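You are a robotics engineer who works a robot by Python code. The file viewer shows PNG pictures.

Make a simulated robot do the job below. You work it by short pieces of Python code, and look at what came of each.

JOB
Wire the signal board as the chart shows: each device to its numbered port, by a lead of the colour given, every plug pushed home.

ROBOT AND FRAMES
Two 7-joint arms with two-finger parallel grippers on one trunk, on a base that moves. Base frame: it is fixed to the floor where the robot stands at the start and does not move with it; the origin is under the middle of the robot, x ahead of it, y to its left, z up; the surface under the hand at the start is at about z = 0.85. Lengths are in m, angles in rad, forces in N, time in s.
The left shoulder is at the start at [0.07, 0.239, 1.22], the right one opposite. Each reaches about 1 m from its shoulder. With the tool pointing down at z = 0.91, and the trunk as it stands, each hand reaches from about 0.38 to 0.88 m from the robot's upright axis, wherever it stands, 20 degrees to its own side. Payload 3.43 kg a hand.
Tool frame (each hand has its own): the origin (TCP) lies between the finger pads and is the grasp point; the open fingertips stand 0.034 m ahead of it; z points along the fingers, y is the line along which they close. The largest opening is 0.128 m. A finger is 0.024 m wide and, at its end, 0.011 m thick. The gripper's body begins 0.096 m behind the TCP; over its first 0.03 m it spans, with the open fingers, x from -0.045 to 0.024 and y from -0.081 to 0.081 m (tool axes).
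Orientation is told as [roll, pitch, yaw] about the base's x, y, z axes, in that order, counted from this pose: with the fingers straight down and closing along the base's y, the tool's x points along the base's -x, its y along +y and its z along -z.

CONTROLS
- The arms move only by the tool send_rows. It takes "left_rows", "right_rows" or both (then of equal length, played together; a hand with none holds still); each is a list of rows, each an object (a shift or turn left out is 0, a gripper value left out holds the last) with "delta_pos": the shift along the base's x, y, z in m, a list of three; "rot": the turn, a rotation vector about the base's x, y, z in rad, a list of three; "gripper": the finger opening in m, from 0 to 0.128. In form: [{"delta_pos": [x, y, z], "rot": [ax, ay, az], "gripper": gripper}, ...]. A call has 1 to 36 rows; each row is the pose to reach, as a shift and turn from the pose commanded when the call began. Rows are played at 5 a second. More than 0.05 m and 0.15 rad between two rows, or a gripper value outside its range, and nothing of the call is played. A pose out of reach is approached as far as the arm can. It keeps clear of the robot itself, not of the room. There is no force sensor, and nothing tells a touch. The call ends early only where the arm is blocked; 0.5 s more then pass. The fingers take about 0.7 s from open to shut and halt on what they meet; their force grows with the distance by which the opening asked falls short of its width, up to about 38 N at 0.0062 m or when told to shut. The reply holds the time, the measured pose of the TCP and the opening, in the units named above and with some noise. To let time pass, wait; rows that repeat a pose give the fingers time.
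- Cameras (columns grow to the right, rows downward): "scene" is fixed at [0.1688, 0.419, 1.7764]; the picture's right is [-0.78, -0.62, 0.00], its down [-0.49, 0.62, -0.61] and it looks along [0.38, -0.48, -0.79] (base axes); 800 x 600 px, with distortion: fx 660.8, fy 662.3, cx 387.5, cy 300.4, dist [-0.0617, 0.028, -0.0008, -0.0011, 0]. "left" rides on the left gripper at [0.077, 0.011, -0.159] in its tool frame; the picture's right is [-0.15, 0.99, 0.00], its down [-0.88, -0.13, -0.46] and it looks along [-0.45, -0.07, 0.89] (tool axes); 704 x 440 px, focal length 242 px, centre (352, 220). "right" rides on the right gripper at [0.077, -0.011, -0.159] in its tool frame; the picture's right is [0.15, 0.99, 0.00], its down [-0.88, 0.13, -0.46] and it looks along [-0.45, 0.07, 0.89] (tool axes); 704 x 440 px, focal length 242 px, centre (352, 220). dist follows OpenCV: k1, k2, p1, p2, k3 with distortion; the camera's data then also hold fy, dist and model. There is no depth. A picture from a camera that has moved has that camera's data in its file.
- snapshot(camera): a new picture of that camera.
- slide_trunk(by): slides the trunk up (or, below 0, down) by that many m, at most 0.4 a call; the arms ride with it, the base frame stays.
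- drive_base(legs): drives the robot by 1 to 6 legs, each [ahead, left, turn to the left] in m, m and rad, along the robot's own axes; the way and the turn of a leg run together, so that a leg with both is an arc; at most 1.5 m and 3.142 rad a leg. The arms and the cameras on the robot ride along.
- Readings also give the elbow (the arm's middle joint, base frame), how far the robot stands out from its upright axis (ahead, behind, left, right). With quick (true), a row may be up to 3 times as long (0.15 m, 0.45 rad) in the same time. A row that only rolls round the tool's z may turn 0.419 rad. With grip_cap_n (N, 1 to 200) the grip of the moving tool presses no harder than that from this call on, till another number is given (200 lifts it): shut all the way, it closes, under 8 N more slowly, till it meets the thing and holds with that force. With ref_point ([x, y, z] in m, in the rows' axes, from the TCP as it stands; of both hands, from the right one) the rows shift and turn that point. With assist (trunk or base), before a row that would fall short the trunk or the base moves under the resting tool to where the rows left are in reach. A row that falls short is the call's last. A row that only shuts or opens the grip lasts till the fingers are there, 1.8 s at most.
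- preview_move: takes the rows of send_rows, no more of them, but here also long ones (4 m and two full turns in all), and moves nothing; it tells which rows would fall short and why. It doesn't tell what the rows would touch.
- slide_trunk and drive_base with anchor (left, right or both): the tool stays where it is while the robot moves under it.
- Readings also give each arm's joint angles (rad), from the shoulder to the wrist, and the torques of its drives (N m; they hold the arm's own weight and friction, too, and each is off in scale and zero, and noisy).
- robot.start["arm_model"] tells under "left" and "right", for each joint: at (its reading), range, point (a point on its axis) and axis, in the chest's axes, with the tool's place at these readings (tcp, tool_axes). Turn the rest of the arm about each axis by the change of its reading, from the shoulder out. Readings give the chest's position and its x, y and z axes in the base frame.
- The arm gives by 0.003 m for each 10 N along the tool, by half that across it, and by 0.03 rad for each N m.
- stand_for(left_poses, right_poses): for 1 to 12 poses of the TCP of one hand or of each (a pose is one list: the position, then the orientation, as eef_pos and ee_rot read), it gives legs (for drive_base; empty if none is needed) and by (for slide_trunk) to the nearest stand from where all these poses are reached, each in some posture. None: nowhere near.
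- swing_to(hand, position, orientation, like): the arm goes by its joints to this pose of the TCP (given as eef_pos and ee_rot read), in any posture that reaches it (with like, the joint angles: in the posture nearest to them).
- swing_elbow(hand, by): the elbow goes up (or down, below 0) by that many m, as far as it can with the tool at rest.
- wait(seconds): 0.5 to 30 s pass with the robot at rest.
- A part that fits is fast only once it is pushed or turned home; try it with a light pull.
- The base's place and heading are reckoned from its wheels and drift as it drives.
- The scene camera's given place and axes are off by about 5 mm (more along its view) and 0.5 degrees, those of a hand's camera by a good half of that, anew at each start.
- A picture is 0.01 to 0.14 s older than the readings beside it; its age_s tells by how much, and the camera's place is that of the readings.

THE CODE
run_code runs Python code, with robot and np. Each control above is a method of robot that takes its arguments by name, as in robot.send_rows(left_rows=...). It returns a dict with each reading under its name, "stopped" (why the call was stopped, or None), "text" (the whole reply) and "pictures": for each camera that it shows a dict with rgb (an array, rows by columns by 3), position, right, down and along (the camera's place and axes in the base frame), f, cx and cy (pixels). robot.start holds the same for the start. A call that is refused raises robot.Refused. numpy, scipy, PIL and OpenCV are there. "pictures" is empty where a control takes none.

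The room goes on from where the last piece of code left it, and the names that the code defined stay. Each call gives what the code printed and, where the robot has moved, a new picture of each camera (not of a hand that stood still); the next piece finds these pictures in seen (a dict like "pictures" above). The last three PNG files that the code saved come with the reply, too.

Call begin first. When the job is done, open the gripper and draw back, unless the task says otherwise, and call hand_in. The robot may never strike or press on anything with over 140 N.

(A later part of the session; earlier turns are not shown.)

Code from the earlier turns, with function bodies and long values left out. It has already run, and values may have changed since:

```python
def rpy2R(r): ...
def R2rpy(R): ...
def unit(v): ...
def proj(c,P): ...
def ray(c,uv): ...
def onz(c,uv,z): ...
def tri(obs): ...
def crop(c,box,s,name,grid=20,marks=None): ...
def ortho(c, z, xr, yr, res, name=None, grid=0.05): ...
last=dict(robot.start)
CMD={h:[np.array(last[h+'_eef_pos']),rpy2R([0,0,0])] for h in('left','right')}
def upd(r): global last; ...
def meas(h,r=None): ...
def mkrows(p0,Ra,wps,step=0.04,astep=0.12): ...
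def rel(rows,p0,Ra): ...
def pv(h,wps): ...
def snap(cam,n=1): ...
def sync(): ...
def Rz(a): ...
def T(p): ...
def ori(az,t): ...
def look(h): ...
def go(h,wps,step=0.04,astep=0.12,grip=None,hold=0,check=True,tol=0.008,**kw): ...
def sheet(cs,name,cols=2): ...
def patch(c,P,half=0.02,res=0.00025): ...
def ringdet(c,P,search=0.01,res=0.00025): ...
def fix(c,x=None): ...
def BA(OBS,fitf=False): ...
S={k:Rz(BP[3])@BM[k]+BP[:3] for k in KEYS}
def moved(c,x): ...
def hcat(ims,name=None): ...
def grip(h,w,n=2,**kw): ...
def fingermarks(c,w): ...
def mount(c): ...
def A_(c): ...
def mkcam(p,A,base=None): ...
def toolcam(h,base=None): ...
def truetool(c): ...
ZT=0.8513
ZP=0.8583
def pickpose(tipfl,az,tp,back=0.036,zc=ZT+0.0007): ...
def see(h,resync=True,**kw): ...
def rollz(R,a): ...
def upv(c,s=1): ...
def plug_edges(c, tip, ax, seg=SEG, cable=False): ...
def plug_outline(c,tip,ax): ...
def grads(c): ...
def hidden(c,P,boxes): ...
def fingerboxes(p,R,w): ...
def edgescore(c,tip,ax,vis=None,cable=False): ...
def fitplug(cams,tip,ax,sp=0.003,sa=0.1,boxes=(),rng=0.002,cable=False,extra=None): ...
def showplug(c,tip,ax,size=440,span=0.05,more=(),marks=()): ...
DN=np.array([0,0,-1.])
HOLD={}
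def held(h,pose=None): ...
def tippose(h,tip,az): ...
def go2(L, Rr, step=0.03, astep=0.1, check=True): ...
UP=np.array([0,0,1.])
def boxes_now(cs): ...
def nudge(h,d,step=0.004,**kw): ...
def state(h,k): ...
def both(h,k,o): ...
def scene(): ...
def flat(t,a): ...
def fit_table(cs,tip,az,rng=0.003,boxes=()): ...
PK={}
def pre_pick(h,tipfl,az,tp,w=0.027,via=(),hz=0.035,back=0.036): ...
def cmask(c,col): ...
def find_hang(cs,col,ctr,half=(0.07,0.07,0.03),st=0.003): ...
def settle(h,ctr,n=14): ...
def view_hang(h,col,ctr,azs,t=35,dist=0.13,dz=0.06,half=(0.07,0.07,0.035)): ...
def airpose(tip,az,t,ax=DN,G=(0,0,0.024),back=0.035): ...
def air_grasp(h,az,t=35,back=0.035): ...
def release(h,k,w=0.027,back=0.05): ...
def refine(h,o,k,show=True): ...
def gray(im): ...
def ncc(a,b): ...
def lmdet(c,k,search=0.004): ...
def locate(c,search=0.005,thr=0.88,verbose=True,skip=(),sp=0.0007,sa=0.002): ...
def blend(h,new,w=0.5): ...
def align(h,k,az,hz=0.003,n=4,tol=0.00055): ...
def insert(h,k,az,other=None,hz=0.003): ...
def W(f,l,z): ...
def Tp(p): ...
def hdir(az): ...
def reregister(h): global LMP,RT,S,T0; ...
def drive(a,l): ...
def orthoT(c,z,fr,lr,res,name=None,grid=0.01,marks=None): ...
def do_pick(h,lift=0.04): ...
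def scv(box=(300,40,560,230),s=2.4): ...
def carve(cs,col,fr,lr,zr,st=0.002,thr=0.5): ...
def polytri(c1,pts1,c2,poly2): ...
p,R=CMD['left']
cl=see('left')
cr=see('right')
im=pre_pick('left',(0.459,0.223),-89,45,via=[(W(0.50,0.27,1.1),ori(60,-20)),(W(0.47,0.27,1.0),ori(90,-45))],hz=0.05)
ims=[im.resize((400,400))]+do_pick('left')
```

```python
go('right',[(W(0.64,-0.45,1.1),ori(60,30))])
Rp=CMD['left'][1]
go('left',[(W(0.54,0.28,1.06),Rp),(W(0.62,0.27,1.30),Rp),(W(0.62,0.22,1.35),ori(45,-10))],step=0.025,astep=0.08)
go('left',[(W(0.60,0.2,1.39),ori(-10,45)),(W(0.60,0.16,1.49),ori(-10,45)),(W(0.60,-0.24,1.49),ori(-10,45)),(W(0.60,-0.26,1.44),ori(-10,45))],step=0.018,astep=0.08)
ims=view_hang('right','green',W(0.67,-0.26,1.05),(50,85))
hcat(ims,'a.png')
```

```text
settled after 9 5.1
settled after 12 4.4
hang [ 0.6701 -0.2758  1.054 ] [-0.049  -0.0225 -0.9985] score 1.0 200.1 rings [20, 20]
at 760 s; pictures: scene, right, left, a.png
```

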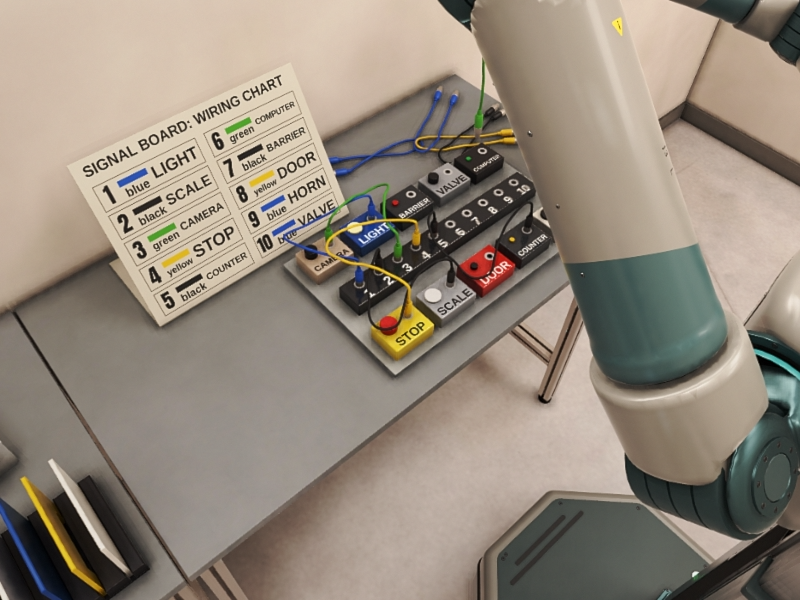

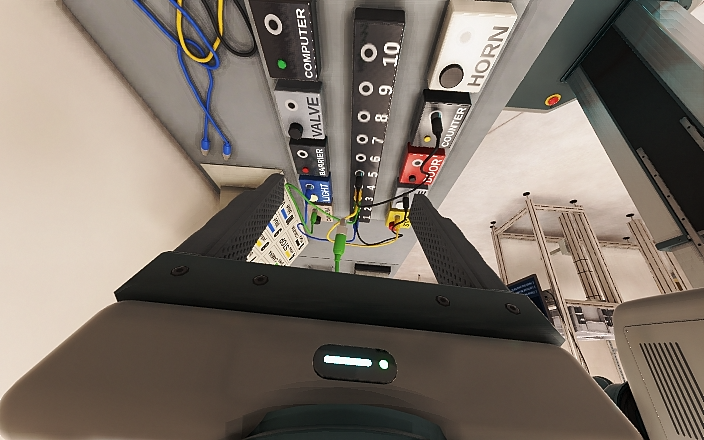

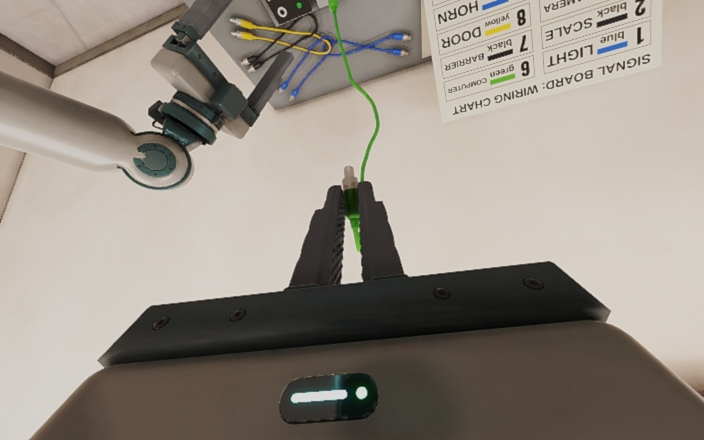

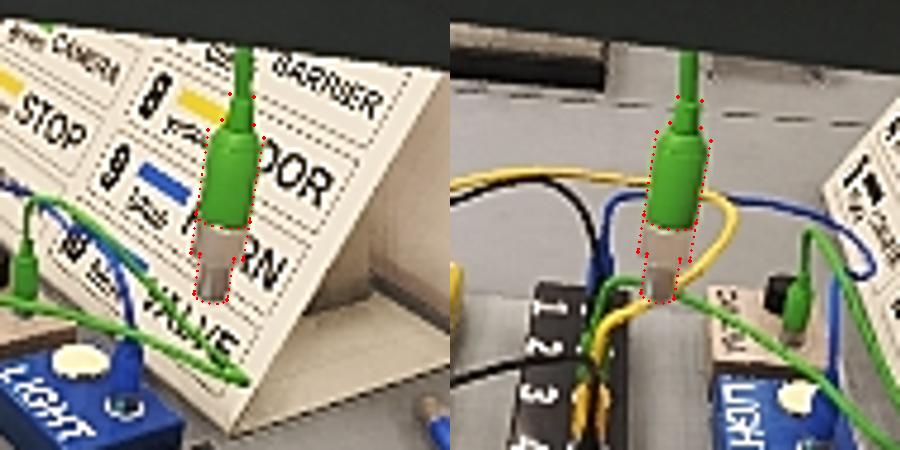

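```python
ims=air_grasp('right',85,33,back=0.036)
go('left',[(W(0.60,-0.22,1.35),ori(-10,45))],step=0.02)
go2(tippose('left',W(0.63,-0.19,1.13),-5),tippose('right',W(0.74,-0.39,1.03),80),step=0.02)
go2(tippose('left',S['6']+UP*0.06,0),tippose('right',S['COMPUTER']+UP*0.04,80),step=0.015)
hcat(ims,'a.png')
```

```text
plug [ 0.67   -0.2757  1.0539] [-0.0481 -0.0189 -0.9987] single-view shift [-0.0373  0.6131 -0.2173] in tool [0.0192 0.0003 0.0554] [0.5578 0.0213 0.8297]
width 0.0124
at 774 s; pictures: scene, right, left, a.png
```

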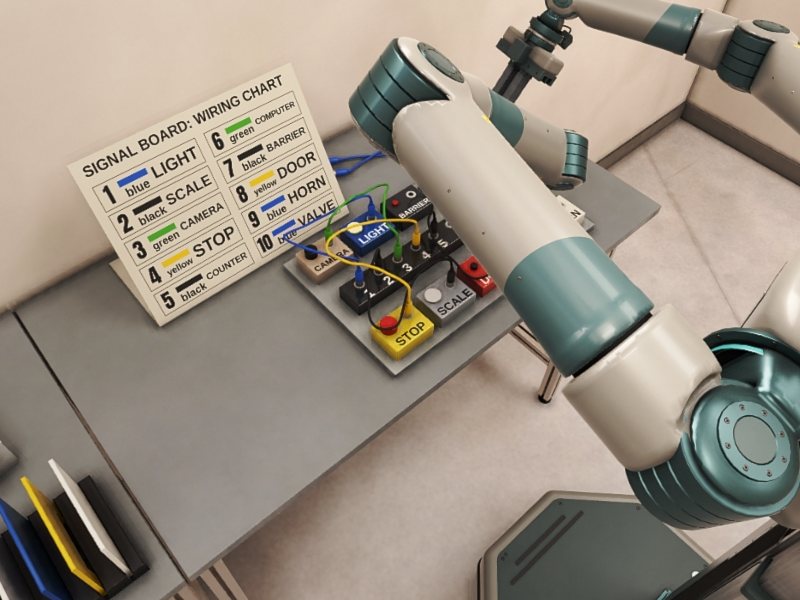

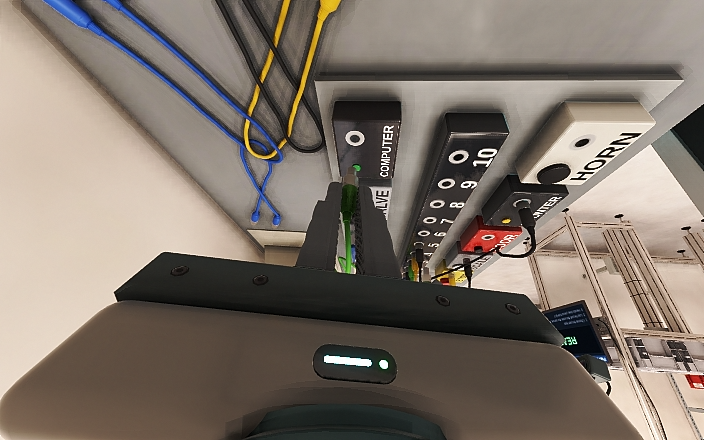

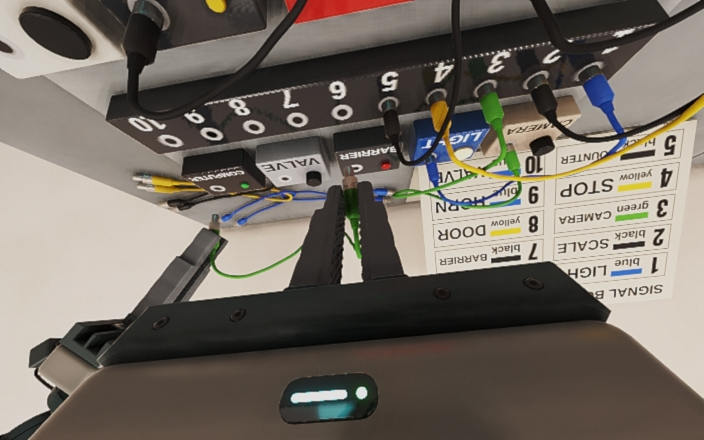

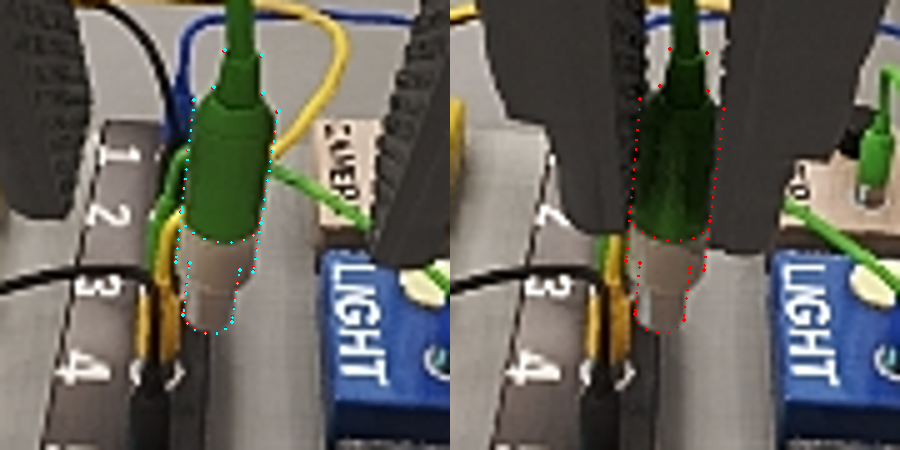

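```python
go2(tippose('left',S['6']+UP*0.018,5),tippose('right',S['COMPUTER']+UP*0.018,80),step=0.012)
newL,ims=refine('left','right','6');print(HOLD['left'])
newR,im2=refine('right','left','COMPUTER');print(HOLD['right'])
hcat(ims+im2,'a.png')
```

```text
refine [ 0.8182 -0.1244 -1.0445] [-0.0174  0.0084 -0.9998] rings 18 11 hold (array([ 0.0195, -0.0002,  0.0547]), array([0.7212, 0.    , 0.6927]))
(array([0.0193, 0.    , 0.0534]), array([ 0.7085, -0.    ,  0.7057]))
refine [ 0.3467 -1.1862  0.8621] [ 0.0291 -0.0006 -0.9996] rings 12 18 hold (array([ 0.0196, -0.0005,  0.054 ]), array([ 0.5517, -0.    ,  0.834 ]))
(array([0.0192, 0.    , 0.0554]), array([0.558 , 0.    , 0.8299]))
at 777 s; pictures: scene, right, left, a.png
```

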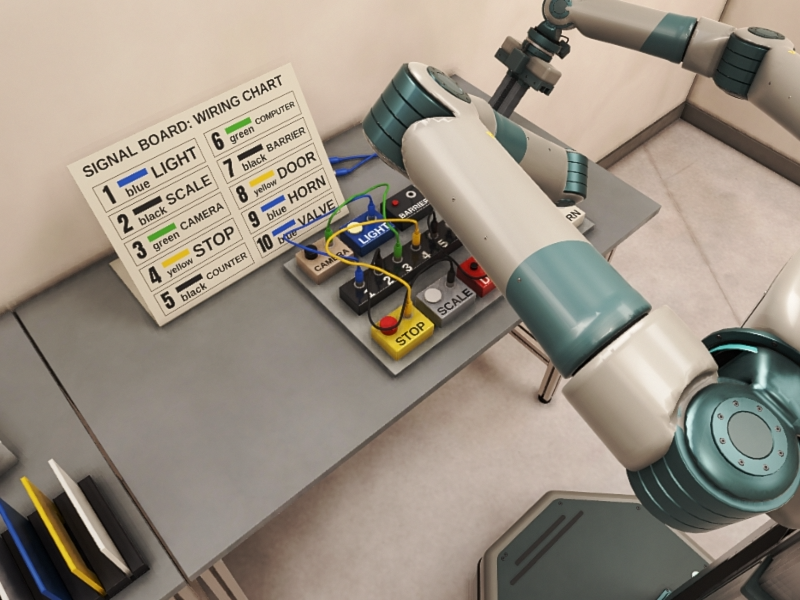

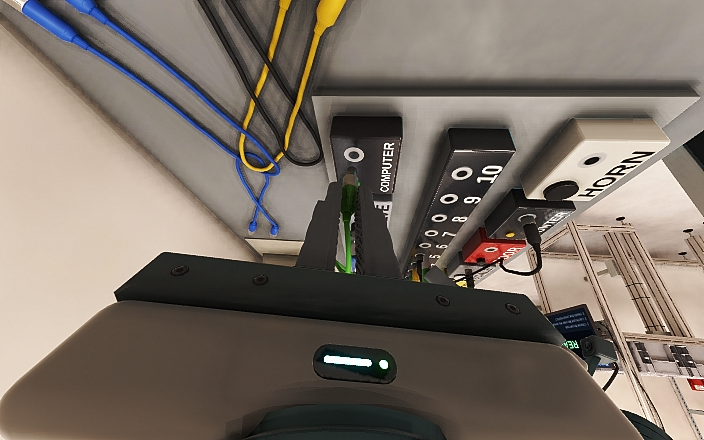

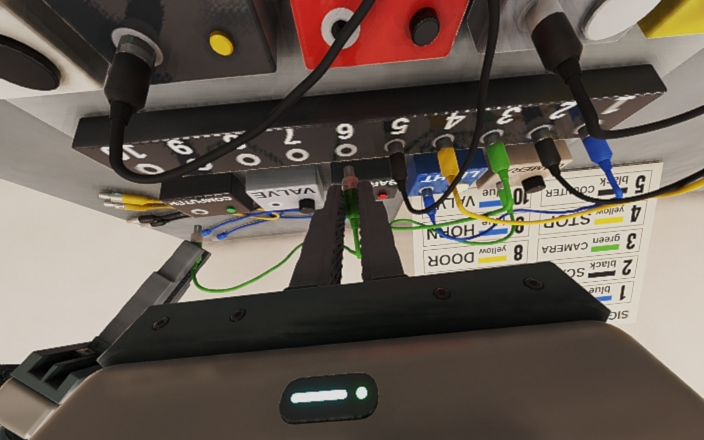

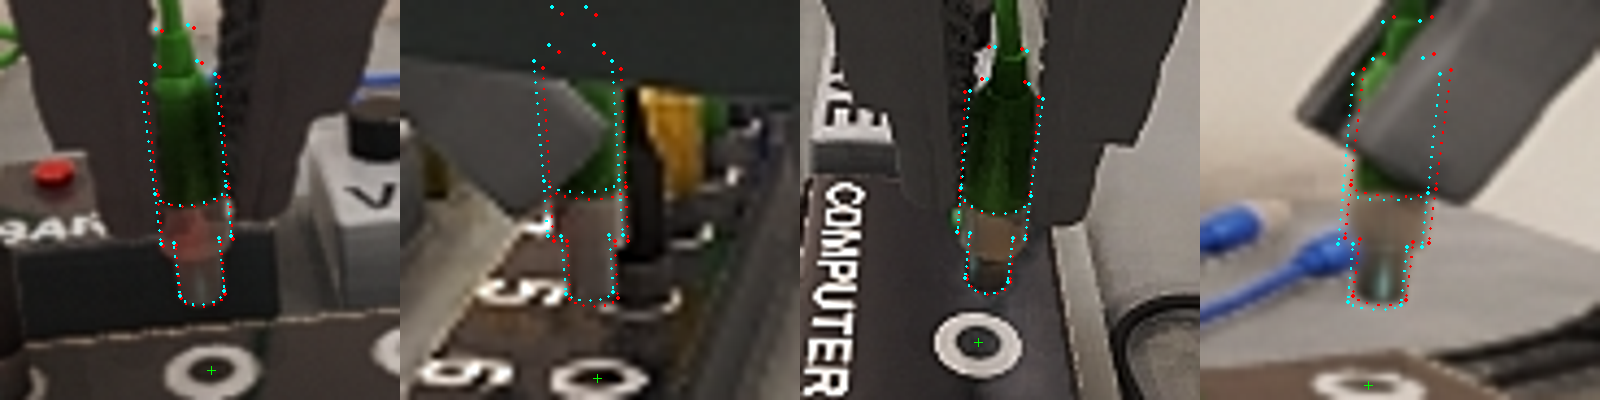

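```python
blend('left',newL,0.4);blend('right',newR,0.6)
ims=insert('right','COMPUTER',80)[1::2]
nudge('right',[0,0,0.002],tol=0.014)
ims+=insert('left','6',5)[1::2]
hcat(ims,'a.png')
```

```text
align 14 [-0.89  1.02 -0.82]
align 14 [-0.26 -0.33  0.06]
14 rings; tip [-0.12  0.59 -3.47] cmd [-0.26 -0.33 -5.5 ] read [ 1.4 -0.4 -3.3] w 0.0124
14 rings; tip [ -0.15   0.75 -11.67] cmd [ -0.26  -0.33 -16.  ] read [  1.9  -1.5 -12.2] w 0.0124
14 rings; tip [ -0.15   0.89 -12.42] cmd [ -0.26  -0.33 -17.8 ] read [  2.1   0.2 -12. ] w 0.0124
14 rings; tip [ -0.18   0.88 -12.46] cmd [ -0.26  -0.33 -19.6 ] read [  2.3   0.2 -12.1] w 0.0123
torque [18.91, 4.59, 3.42, -0.66, -1.95, -0.46, -0.23]
align 17 [-0.82 -0.34  0.45]
align 16 [-0.32  0.33 -0.26]
17 rings; tip [-0.13 -0.2  -3.44] cmd [-0.32  0.33 -5.5 ] read [-0.6  0.5 -3.7] w 0.012
17 rings; tip [ -0.1   -0.26 -11.45] cmd [ -0.32   0.33 -16.  ] read [  0.2  -0.7 -12.6] w 0.012
17 rings; tip [ -0.08  -0.24 -11.47] cmd [ -0.32   0.33 -17.8 ] read [  0.1  -0.7 -12.6] w 0.012
torque [19.0, 1.36, 5.84, 0.12, 0.43, -1.47, 0.0]
at 793 s; pictures: scene, right, left, a.png
```

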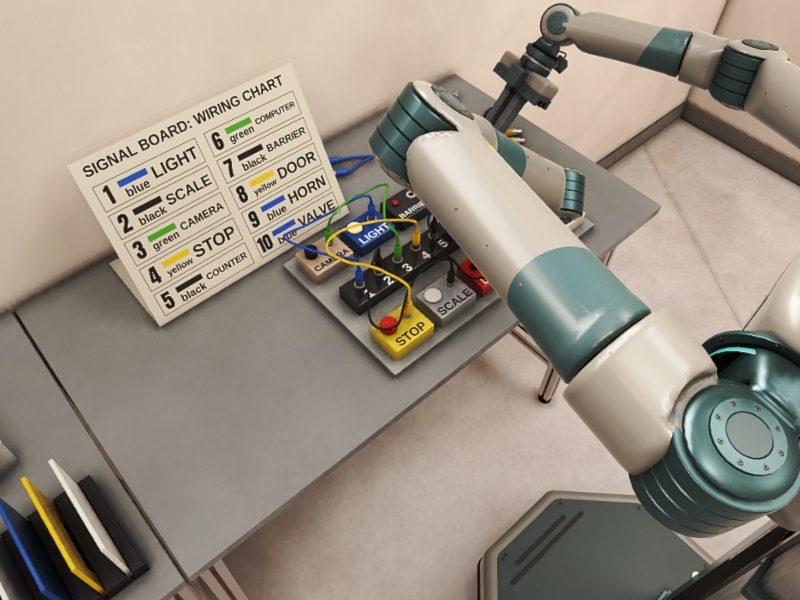

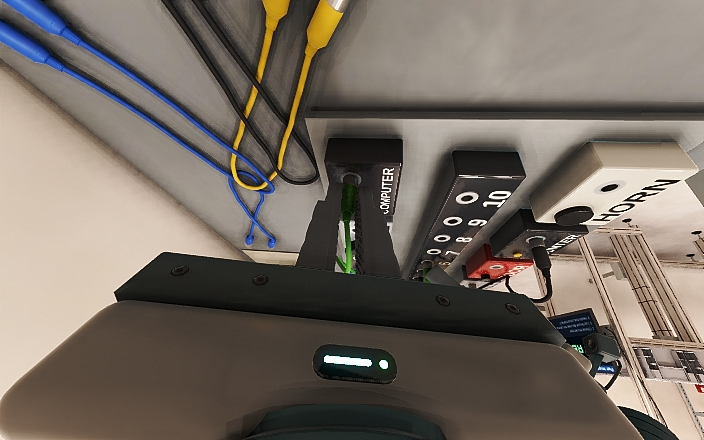

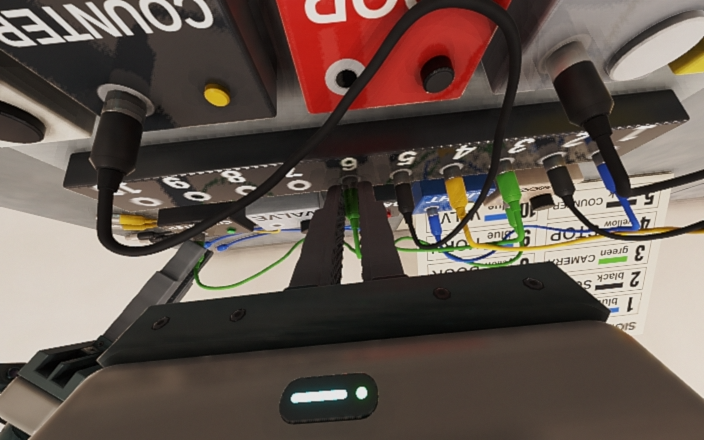

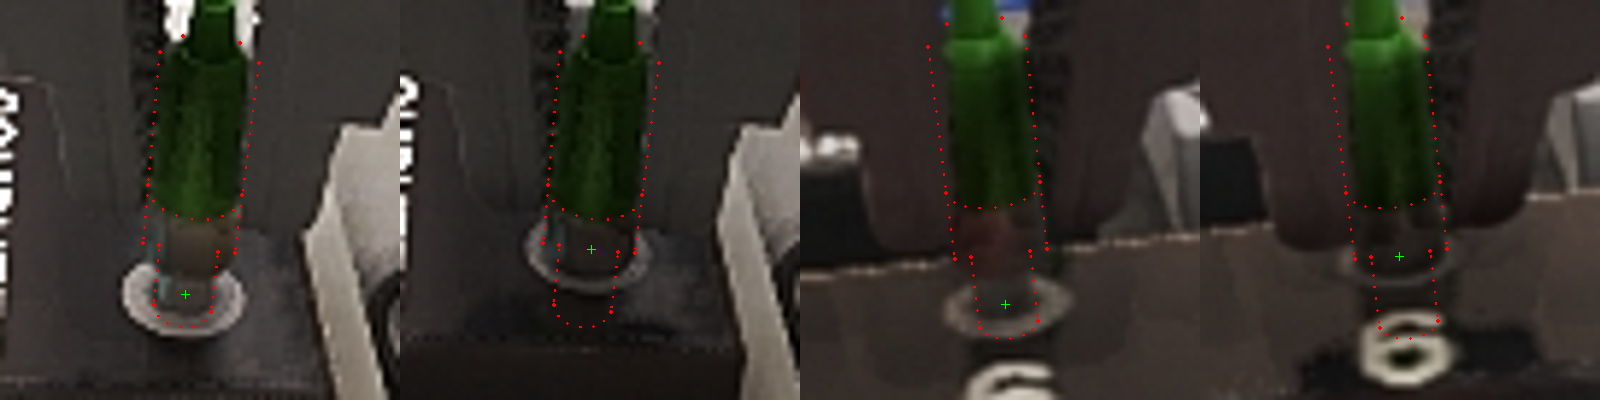

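```python
def confirm(h,k):
    nudge(h,[0,0,-0.0015],step=0.001,tol=0.014);c,t,a=state(h,k);nudge(h,[0,0,0.0015],tol=0.014)
confirm('left','6')
ims=release('left','6')[1:]
c,t,a=state('right','COMPUTER')
ims+=release('right','COMPUTER')[1:];hcat(ims,'a.png')
p,R=CMD['left'];go('left',[(p+UP*0.12,R),(W(0.56,-0.05,1.2),ori(0,15)),(W(0.48,0.34,1.2),ori(0,5))])
go('right',[(W(0.74,-0.47,1.08),ori(50,20)),(W(0.80,-0.38,1.08),ori(0,8))],grip=0.128)
hp1=see('right')
orthoT(hp1,0.857,(0.66,1.06),(-0.66,-0.08),0.00036,'b.png',grid=0.05)
```

```text
17 rings; tip [ -0.01  -0.25 -11.51] cmd [ -0.32   0.33 -19.3 ] read [  0.1  -0.8 -12.6] w 0.012
6 seated depth [  0.01  -0.07 -12.79]
14 rings; tip [ -0.11   0.77 -12.37] cmd [ -0.26  -0.33 -17.6 ] read [  2.3   0.1 -12. ] w 0.0124
COMPUTER seated depth [ -0.13   0.05 -11.1 ]
right 11 marks dx [ 1.1 -2.1  0.3  0.4  0.3  0.2] res med 0.58 max 1.10
at 813 s; pictures: scene, right, left, a.png, b.png
```

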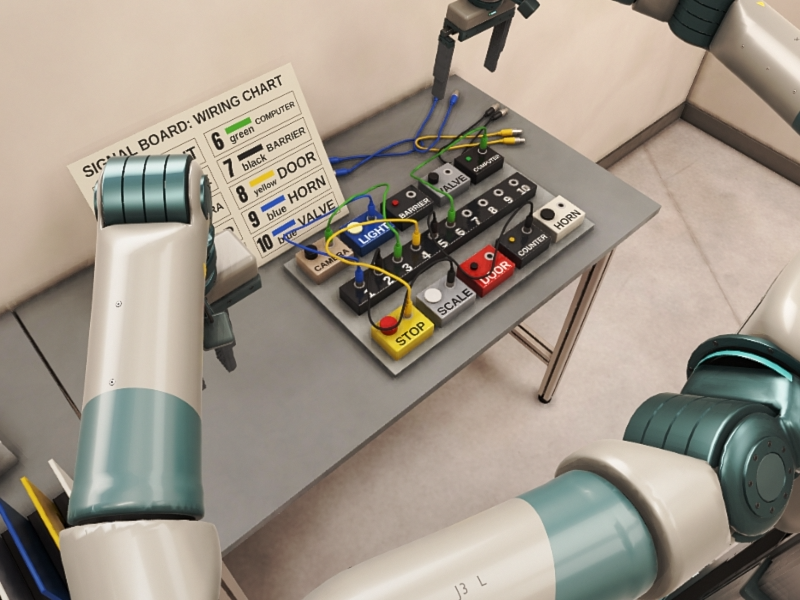

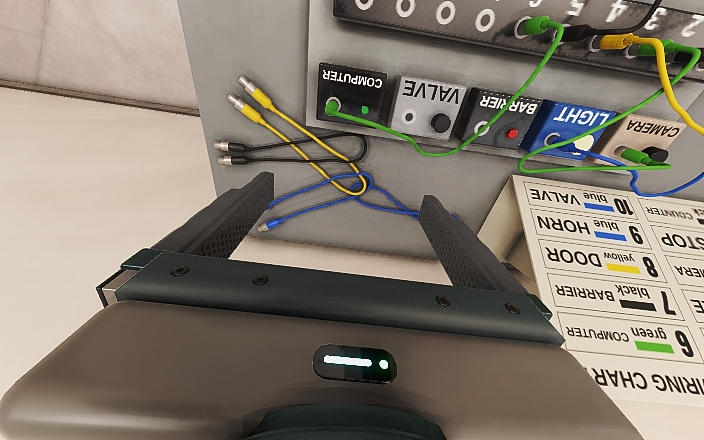

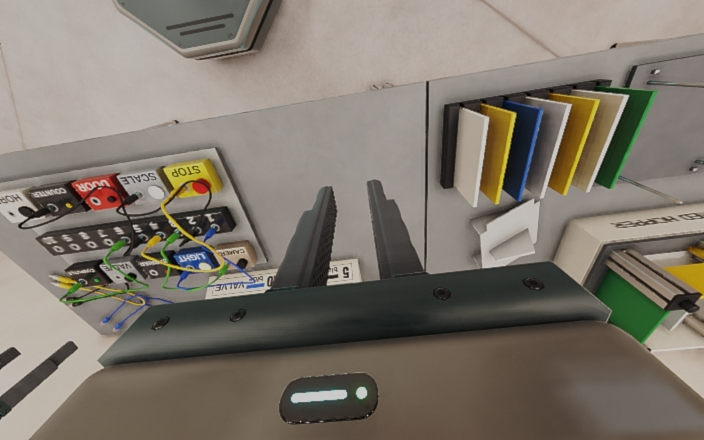

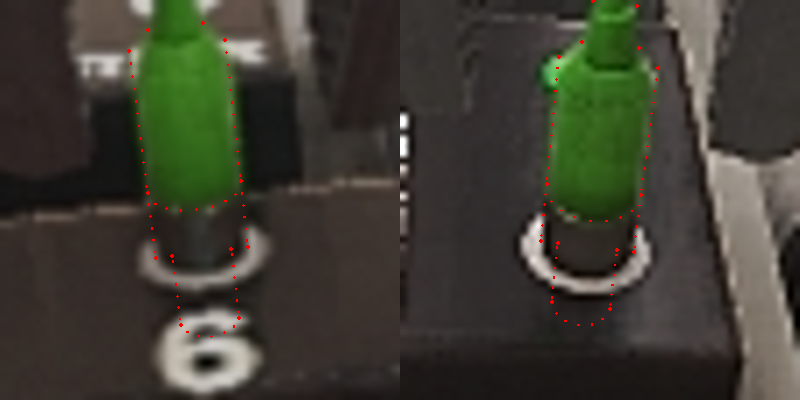

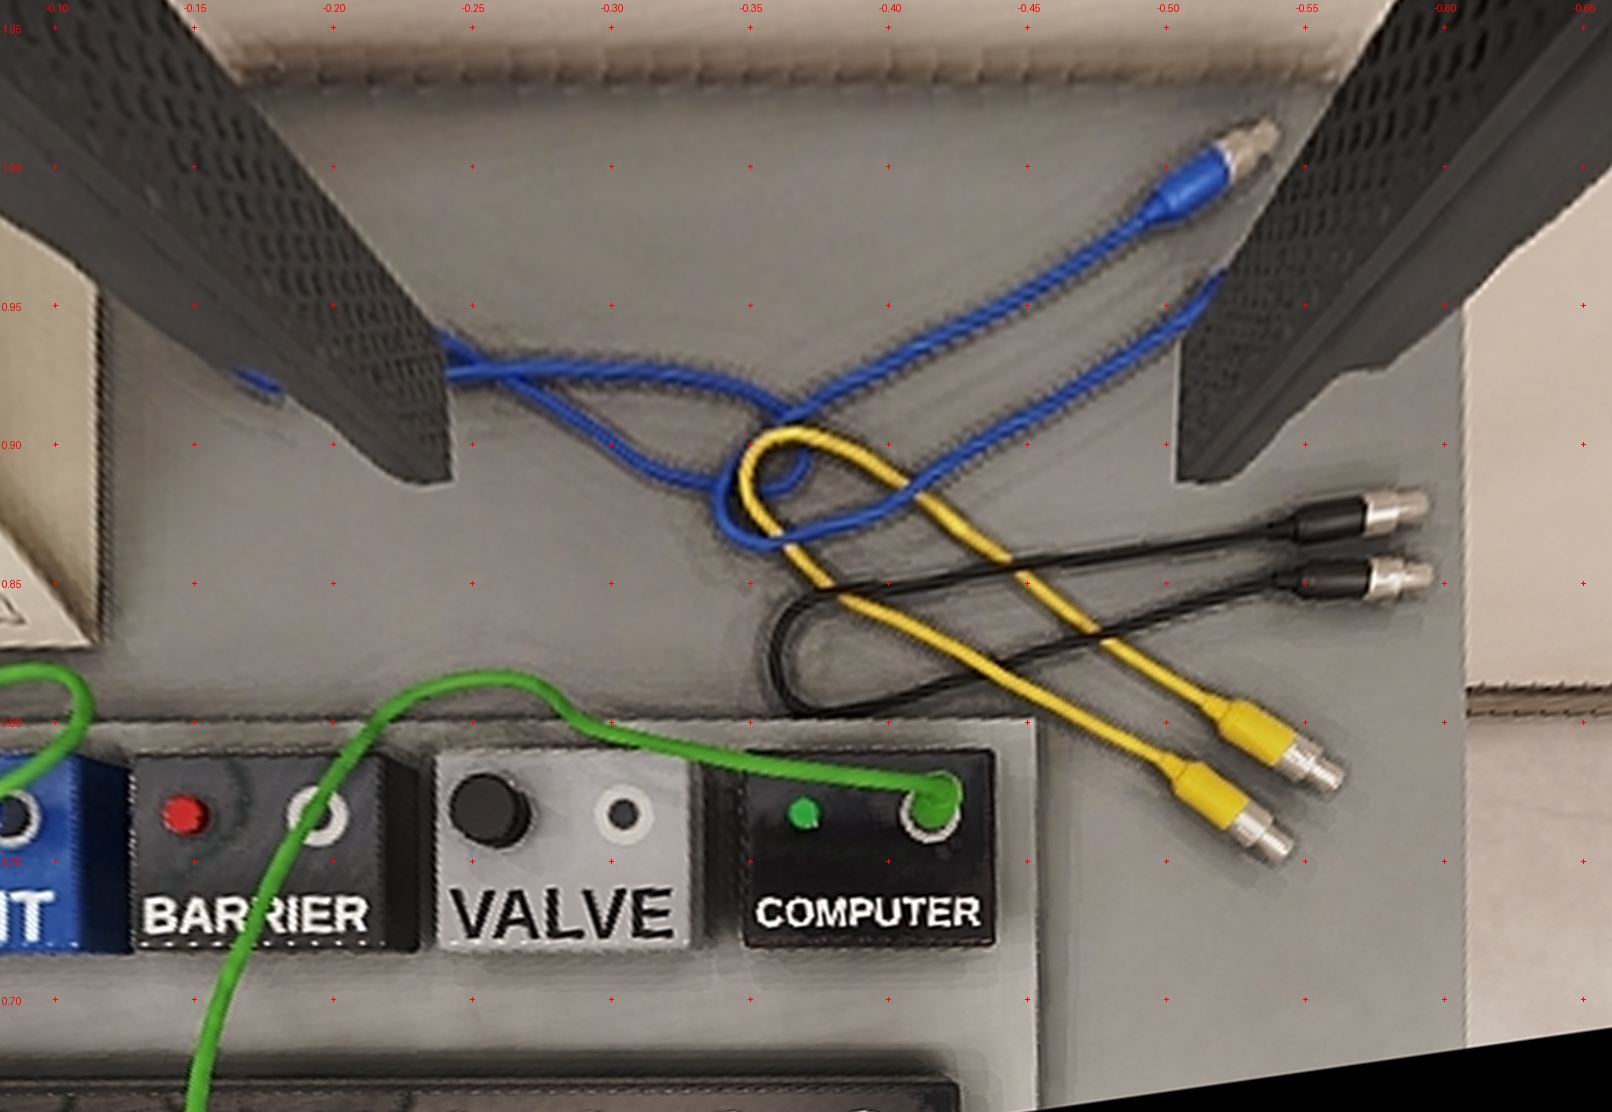

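```python
go('right',[(W(0.55,-0.30,1.14),ori(0,0))])
drive(0.17,-0.08)
reregister('right')
pp,Rp=pickpose((0.879,-0.594),-83,45)
print('R',pv('right',[(W(0.80,-0.45,1.12),ori(50,-10)),(pp+UP*0.1,Rp),(pp,Rp)]))
print('L',pv('left',[(W(0.70,-0.1,1.2),ori(50,-10)),(pp+UP*0.2,Rp),(pp,Rp)]))
```

```text
base [0.1265, -0.2559, -0.182] [ 0.1702 -0.2273 -0.    ] chest z 1.2747
reregister 9 marks [ 1.7 -0.8 -0.2 -0.3 -0.1 -0.   0.   0.  -0.3] res 0.08
R every row is in reach
L every row is in reach
at 818 s; pictures: scene, right, left
```

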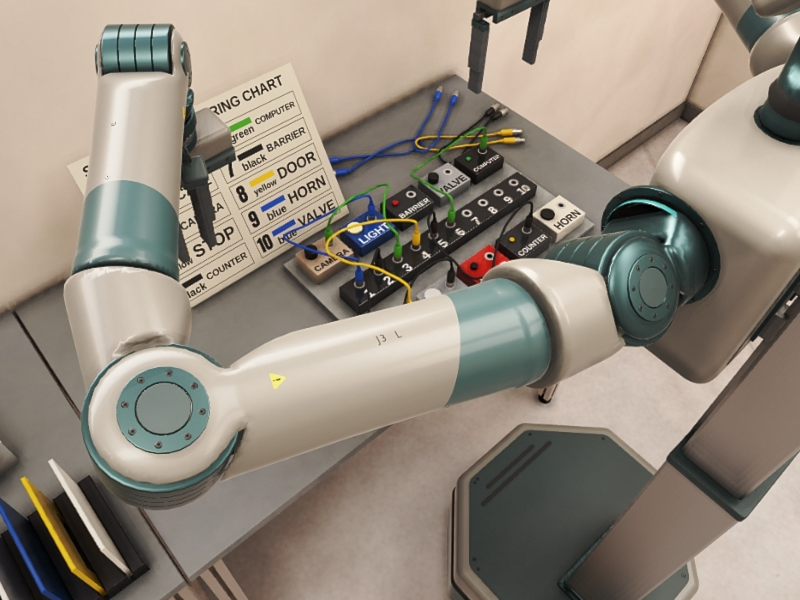

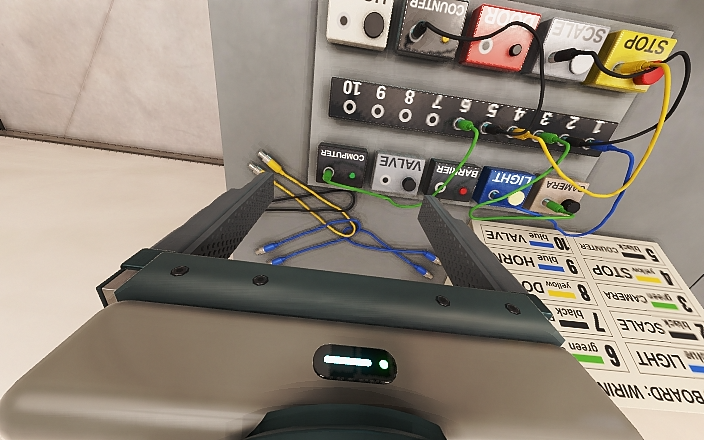

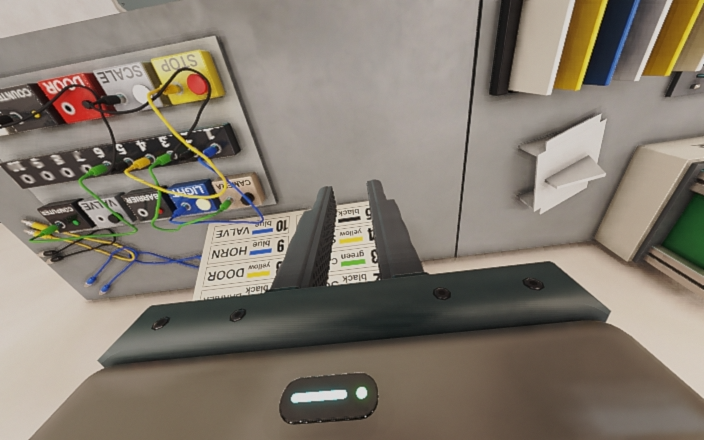

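```python
go('right',[(W(0.80,-0.45,1.12),ori(50,-10))]);print(last['right_joint angles'],Tp(last['right_elbow']))
go('right',[(pp+UP*0.13,Rp)],step=0.025,astep=0.08);print(last['right_joint angles'],Tp(last['right_elbow']))
im=pre_pick('right',(0.879,-0.594),-83,45,hz=0.05,w=0.019);im.save('a.png')
```

```text
[1.73, 0.604, -1.6, 1.576, 1.723, -1.801, 0.108] [ 0.6053 -0.6813  1.3296]
[1.714, 0.412, -2.091, 1.436, 1.276, -1.744, -0.674] [ 0.6426 -0.6095  1.3196]
plug [ 0.8827 -0.5912  0.8583] -80.44140812669205 95.97115753545003 rings 0 q [1.607, 0.374, -2.142, 1.368, 1.229, -1.653, -0.62] elbow [ 0.653  -0.595   1.2711]
at 824 s; pictures: scene, right, a.png
```

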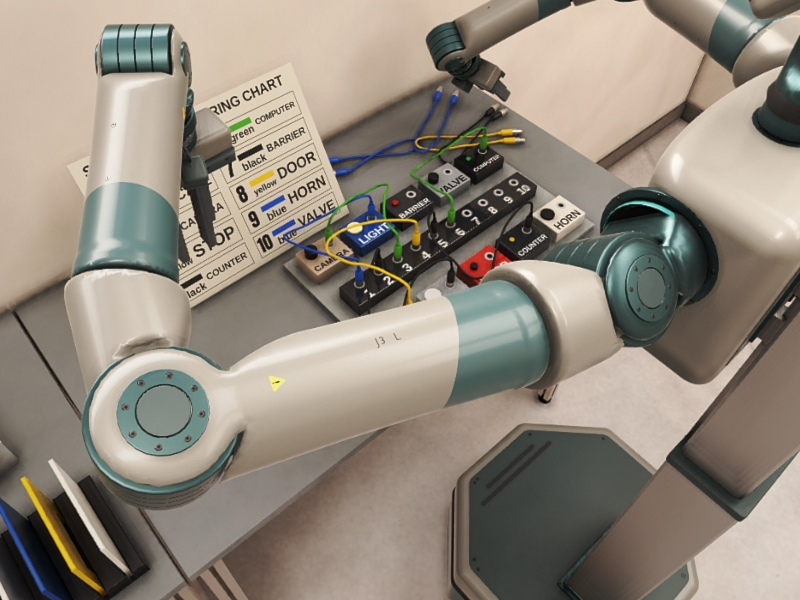

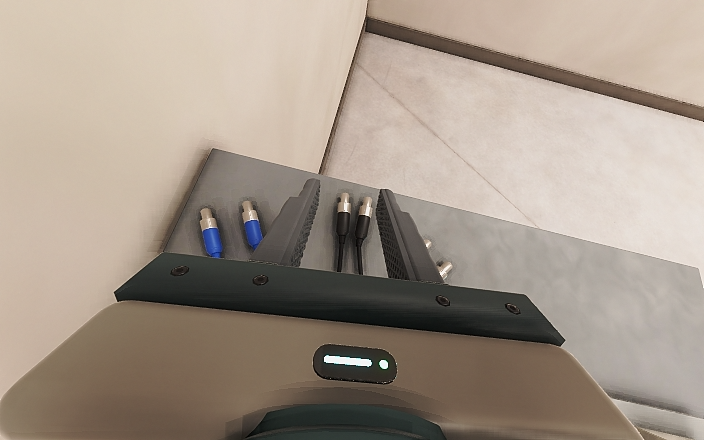

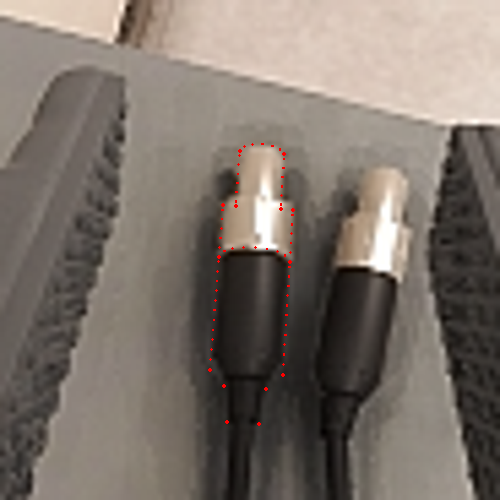

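```python
h='right';k=PK[h]
pp,Rp=pickpose(Tp(k['tip'])[:2],k['az'],k['tp'],k['back'],zc=ZT-0.0008)
grip(h,0.02)
go(h,[(pp+UP*0.02,Rp)],step=0.012)
c=see(h,verbose=False);bx=fingerboxes(*truetool(c),0.022)
t,az,sc=fit_table([c],k['tip'],k['az'],rng=0.002,boxes=bx);print(Tp(t),az)
ims=[showplug(c,t,hdir(az),450,0.04)]
pp,Rp=pickpose(Tp(t)[:2],az,k['tp'],k['back'],zc=ZT-0.0008)
off=hdir(az+90)*0.003
for z in(0.013,0.007,0.002):
    go(h,[(pp+off+UP*z,Rp)],step=0.002)
    c=see(h,False,verbose=False);ims.append(showplug(c,t,hdir(az),450,0.04));print(T(truetool(c)[0]-pp-off)*1000)
hcat(ims,'a.png')
```

```text
[ 0.879  -0.5909  0.8583] -81.91538507562865
[ 0.7235  0.5642 13.0656]
[ 0.6733  0.954  10.6177]
DEVIATION 0.009368797545471345 0.010641490692089563 clock: 830.9
left_eef_pos: [0.6893, 0.1342, 1.201]
left_ee_rot: [-0.002, -0.088, -0.186]
left_width: 0.0272
left_joint angles: [2.32, 1.335, -1.981, 1.958, -1.346, 1.73, -2.532]
left_joint torques: [13.45, -13.81, 10.25, -1.76, -0.26, -0.38, -0.01]
left_elbow: [0.4167, 0.3527, 1.3517]
right_eef_pos: [0.7655, -0.6937, 0.8938]
right_ee_rot: [0.001, 0.796, 1.526]
right_width: 0.0198
right_joint angles: [1.532, 0.339, -2.149, 1.29, 1.18, -1.609, -0.639]
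right_joint torques: [17.97, -1.39, 5.42, 0.97, 2.27, 1.46, 0.15]
right_elbow: [0.5372, -0.6942, 1.2389]
right joints allow a turn about the tool's z of: [4.014, -2.269]
trunk travel left (down, up): [-0.755, 0.185]
robot x, y, heading: [0.1265, -0.2559, -0.182]
stands out: [0.764, 0.299, 0.728, 0.442]
chest position: [0.1322, -0.2551, 1.2726]
chest axes: [[0.9833, -0.182, -0.0028], [0.1819, 0.9833, -0.002], [0.0031, 0.0014, 1.0]]
Traceback (most recent call last):
  File "code97", line 12, in <module>
    go(h,[(pp+off+UP*z,Rp)],step=0.002)
    ~~^^^^^^^^^^^^^^^^^^^^^^^^^^^^^^^^^
  File "code9", line 20, in go
    print('DEVIATION',e,ea,r['text']);CMD[h]=[p,R];raise RuntimeError('dev')
                                                   ^^^^^^^^^^^^^^^^^^^^^^^^^
RuntimeError: dev
at 831 s; pictures: scene, right
```

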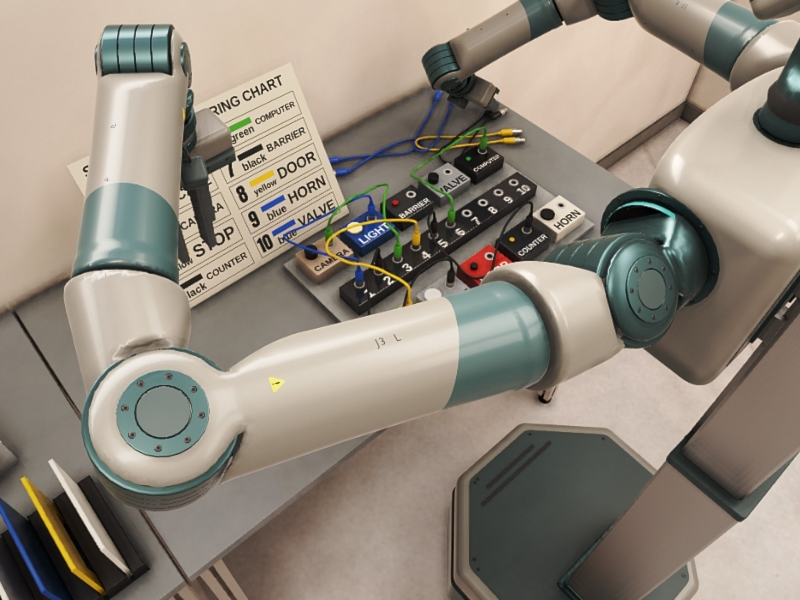

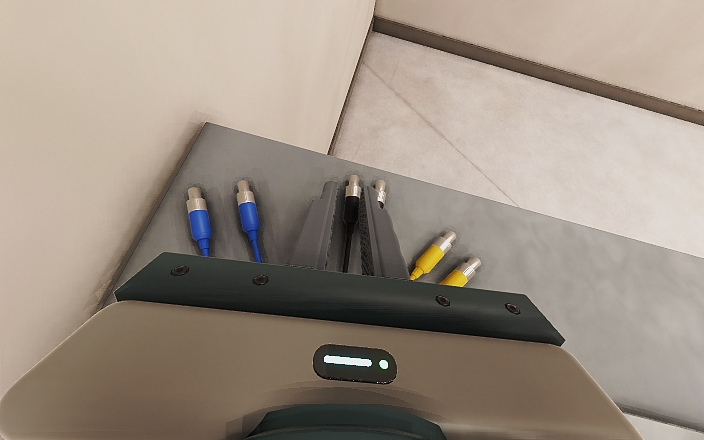

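```python
nudge('right',[0,0,0.004],step=0.002,tol=0.02);print(meas('right')[0],last['right_joint torques'])
nudge('right',[0,0,0.004],step=0.002,tol=0.02);print(meas('right')[0],last['right_joint torques'])
nudge('right',[0,0,0.004],step=0.002,tol=0.02);print(meas('right')[0],last['right_joint torques'])
c=see('right',verbose=False);ims=[showplug(c,t,hdir(az),500,0.045)]
go('right',[(pp+off+UP*0.0095,Rp)],step=0.002)
for w in(0.026,0.032,0.040): grip('right',w,2)
c=see('right',False,verbose=False);ims.append(showplug(c,t,hdir(az),500,0.045));print(T(truetool(c)[0]-pp-off)*1000)
hcat(ims,'a.png')
```

```text
[ 0.7653 -0.6937  0.8939] [22.37, -0.6, 6.01, -0.03, 1.56, 0.61, 0.03]
[ 0.7634 -0.6946  0.8933] [28.42, -0.75, 7.63, -2.04, -0.27, -0.33, -0.16]
[ 0.7632 -0.6924  0.8964] [30.96, 0.06, 7.91, -2.12, -0.55, -0.75, -0.12]
[ 0.3366 -0.5069 10.6928]
at 838 s; pictures: scene, right, a.png
```

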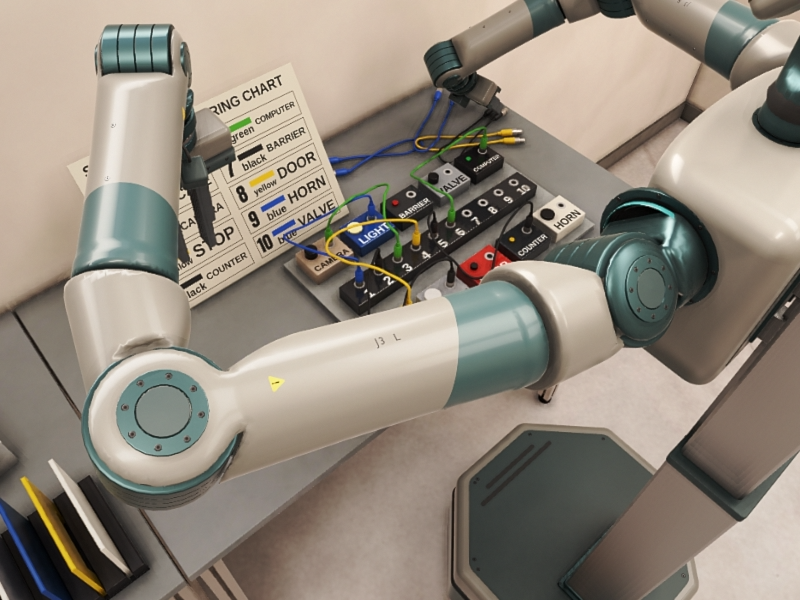

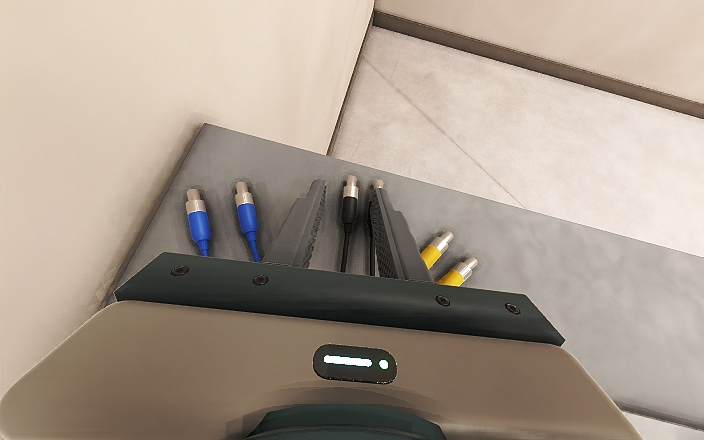

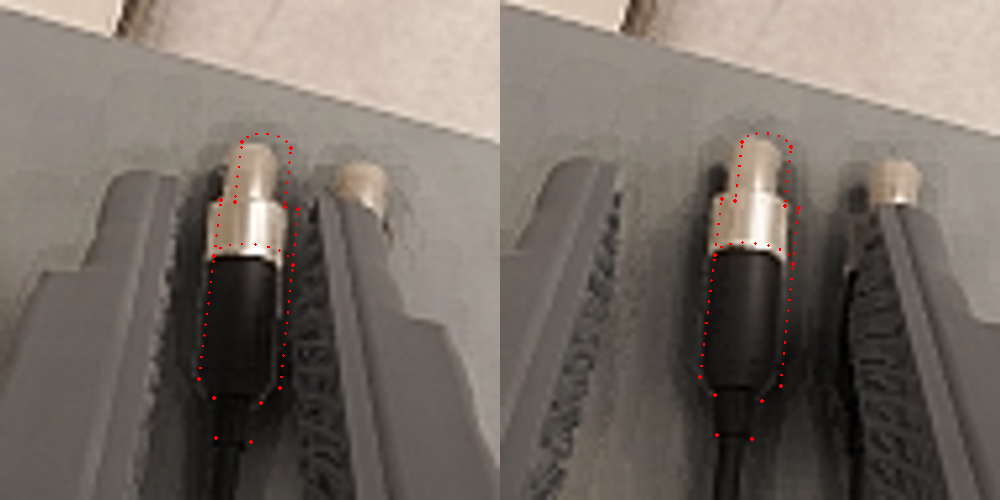

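```python
grip('right',0.046,2)
go('right',[(pp+off+UP*0.02,Rp)],step=0.005);grip('right',0.024)
go('right',[(pp+off+UP*0.0085,Rp)],step=0.003,tol=0.012)
for w in(0.030,0.036,0.044,0.052): grip('right',w,2)
go('right',[(pp+UP*0.025,Rp)],step=0.005);grip('right',0.09)
c=see('right',verbose=False)
t,az,sc=fit_table([c],t,az,rng=0.003);print(Tp(t),az)
orthoT(c,ZP,(0.81,0.91),(-0.62,-0.50),0.0002,'a.png')
```

```text
[ 0.8817 -0.5894  0.8582] -80.31802308883815
at 848 s; pictures: scene, right, a.png
```

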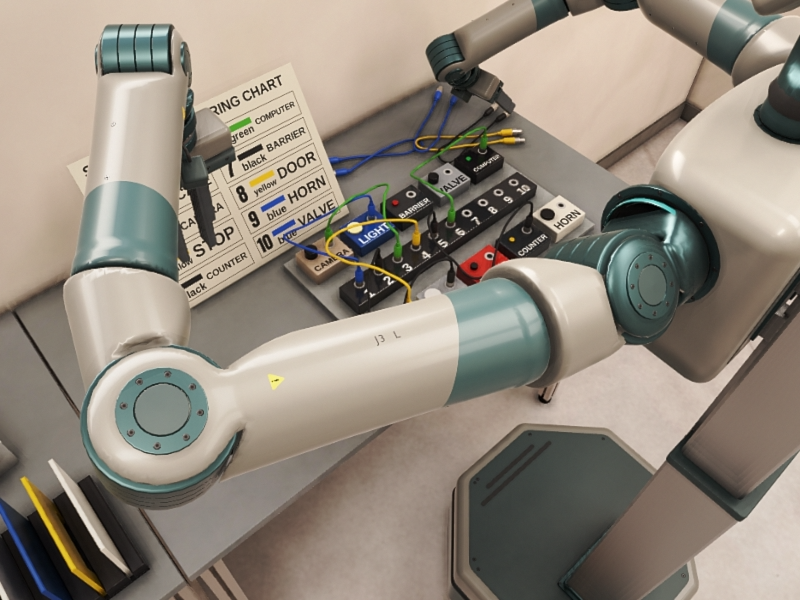

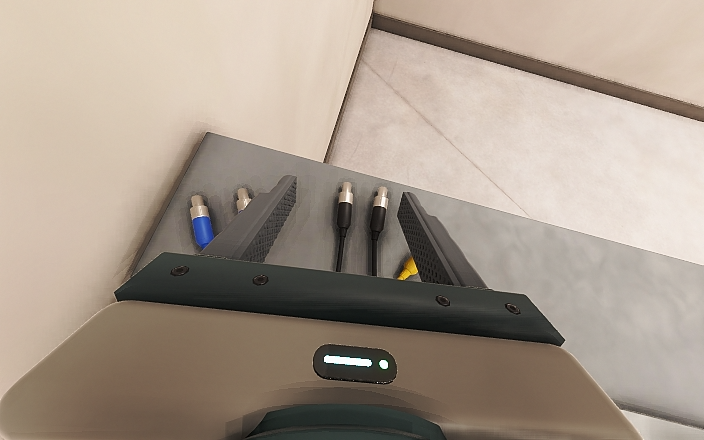

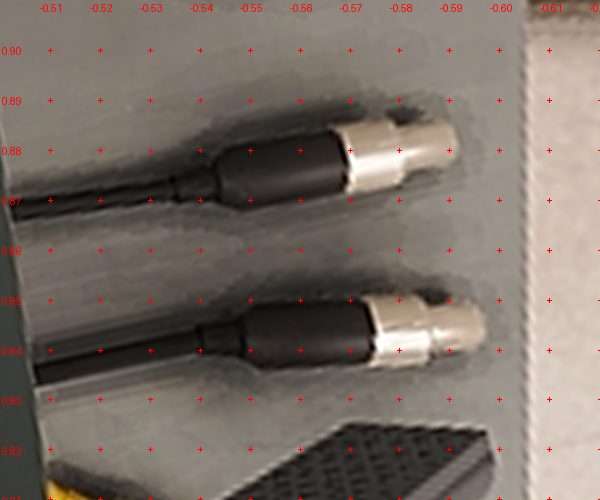

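```python
PK['right'].update(tip=t,az=az,w=0.021)
ims=do_pick('right');hcat(ims,'a.png')
Rp=CMD['right'][1];vs=[]
for p in [(0.87,-0.51,1.02),(0.87,-0.49,1.12),(0.86,-0.48,1.20)]:
    go('right',[(W(*p),Rp)],step=0.01);vs.append(scv((340,10,580,210),2.6))
hcat(vs,'b.png');print(last['right_joint angles'])
```

```text
plug [ 0.8811 -0.5903  0.8583] -81.03118095708355 99.934874225219
width 0.0125 dz -0.24389088749676713 hold (array([0.0186, 0.    , 0.0533]), array([ 0.7072, -0.    ,  0.707 ]))
width 0.0125
[2.046, 0.311, -2.11, 1.47, 1.546, -1.855, -0.759]
at 863 s; pictures: scene, right, a.png, b.png
```

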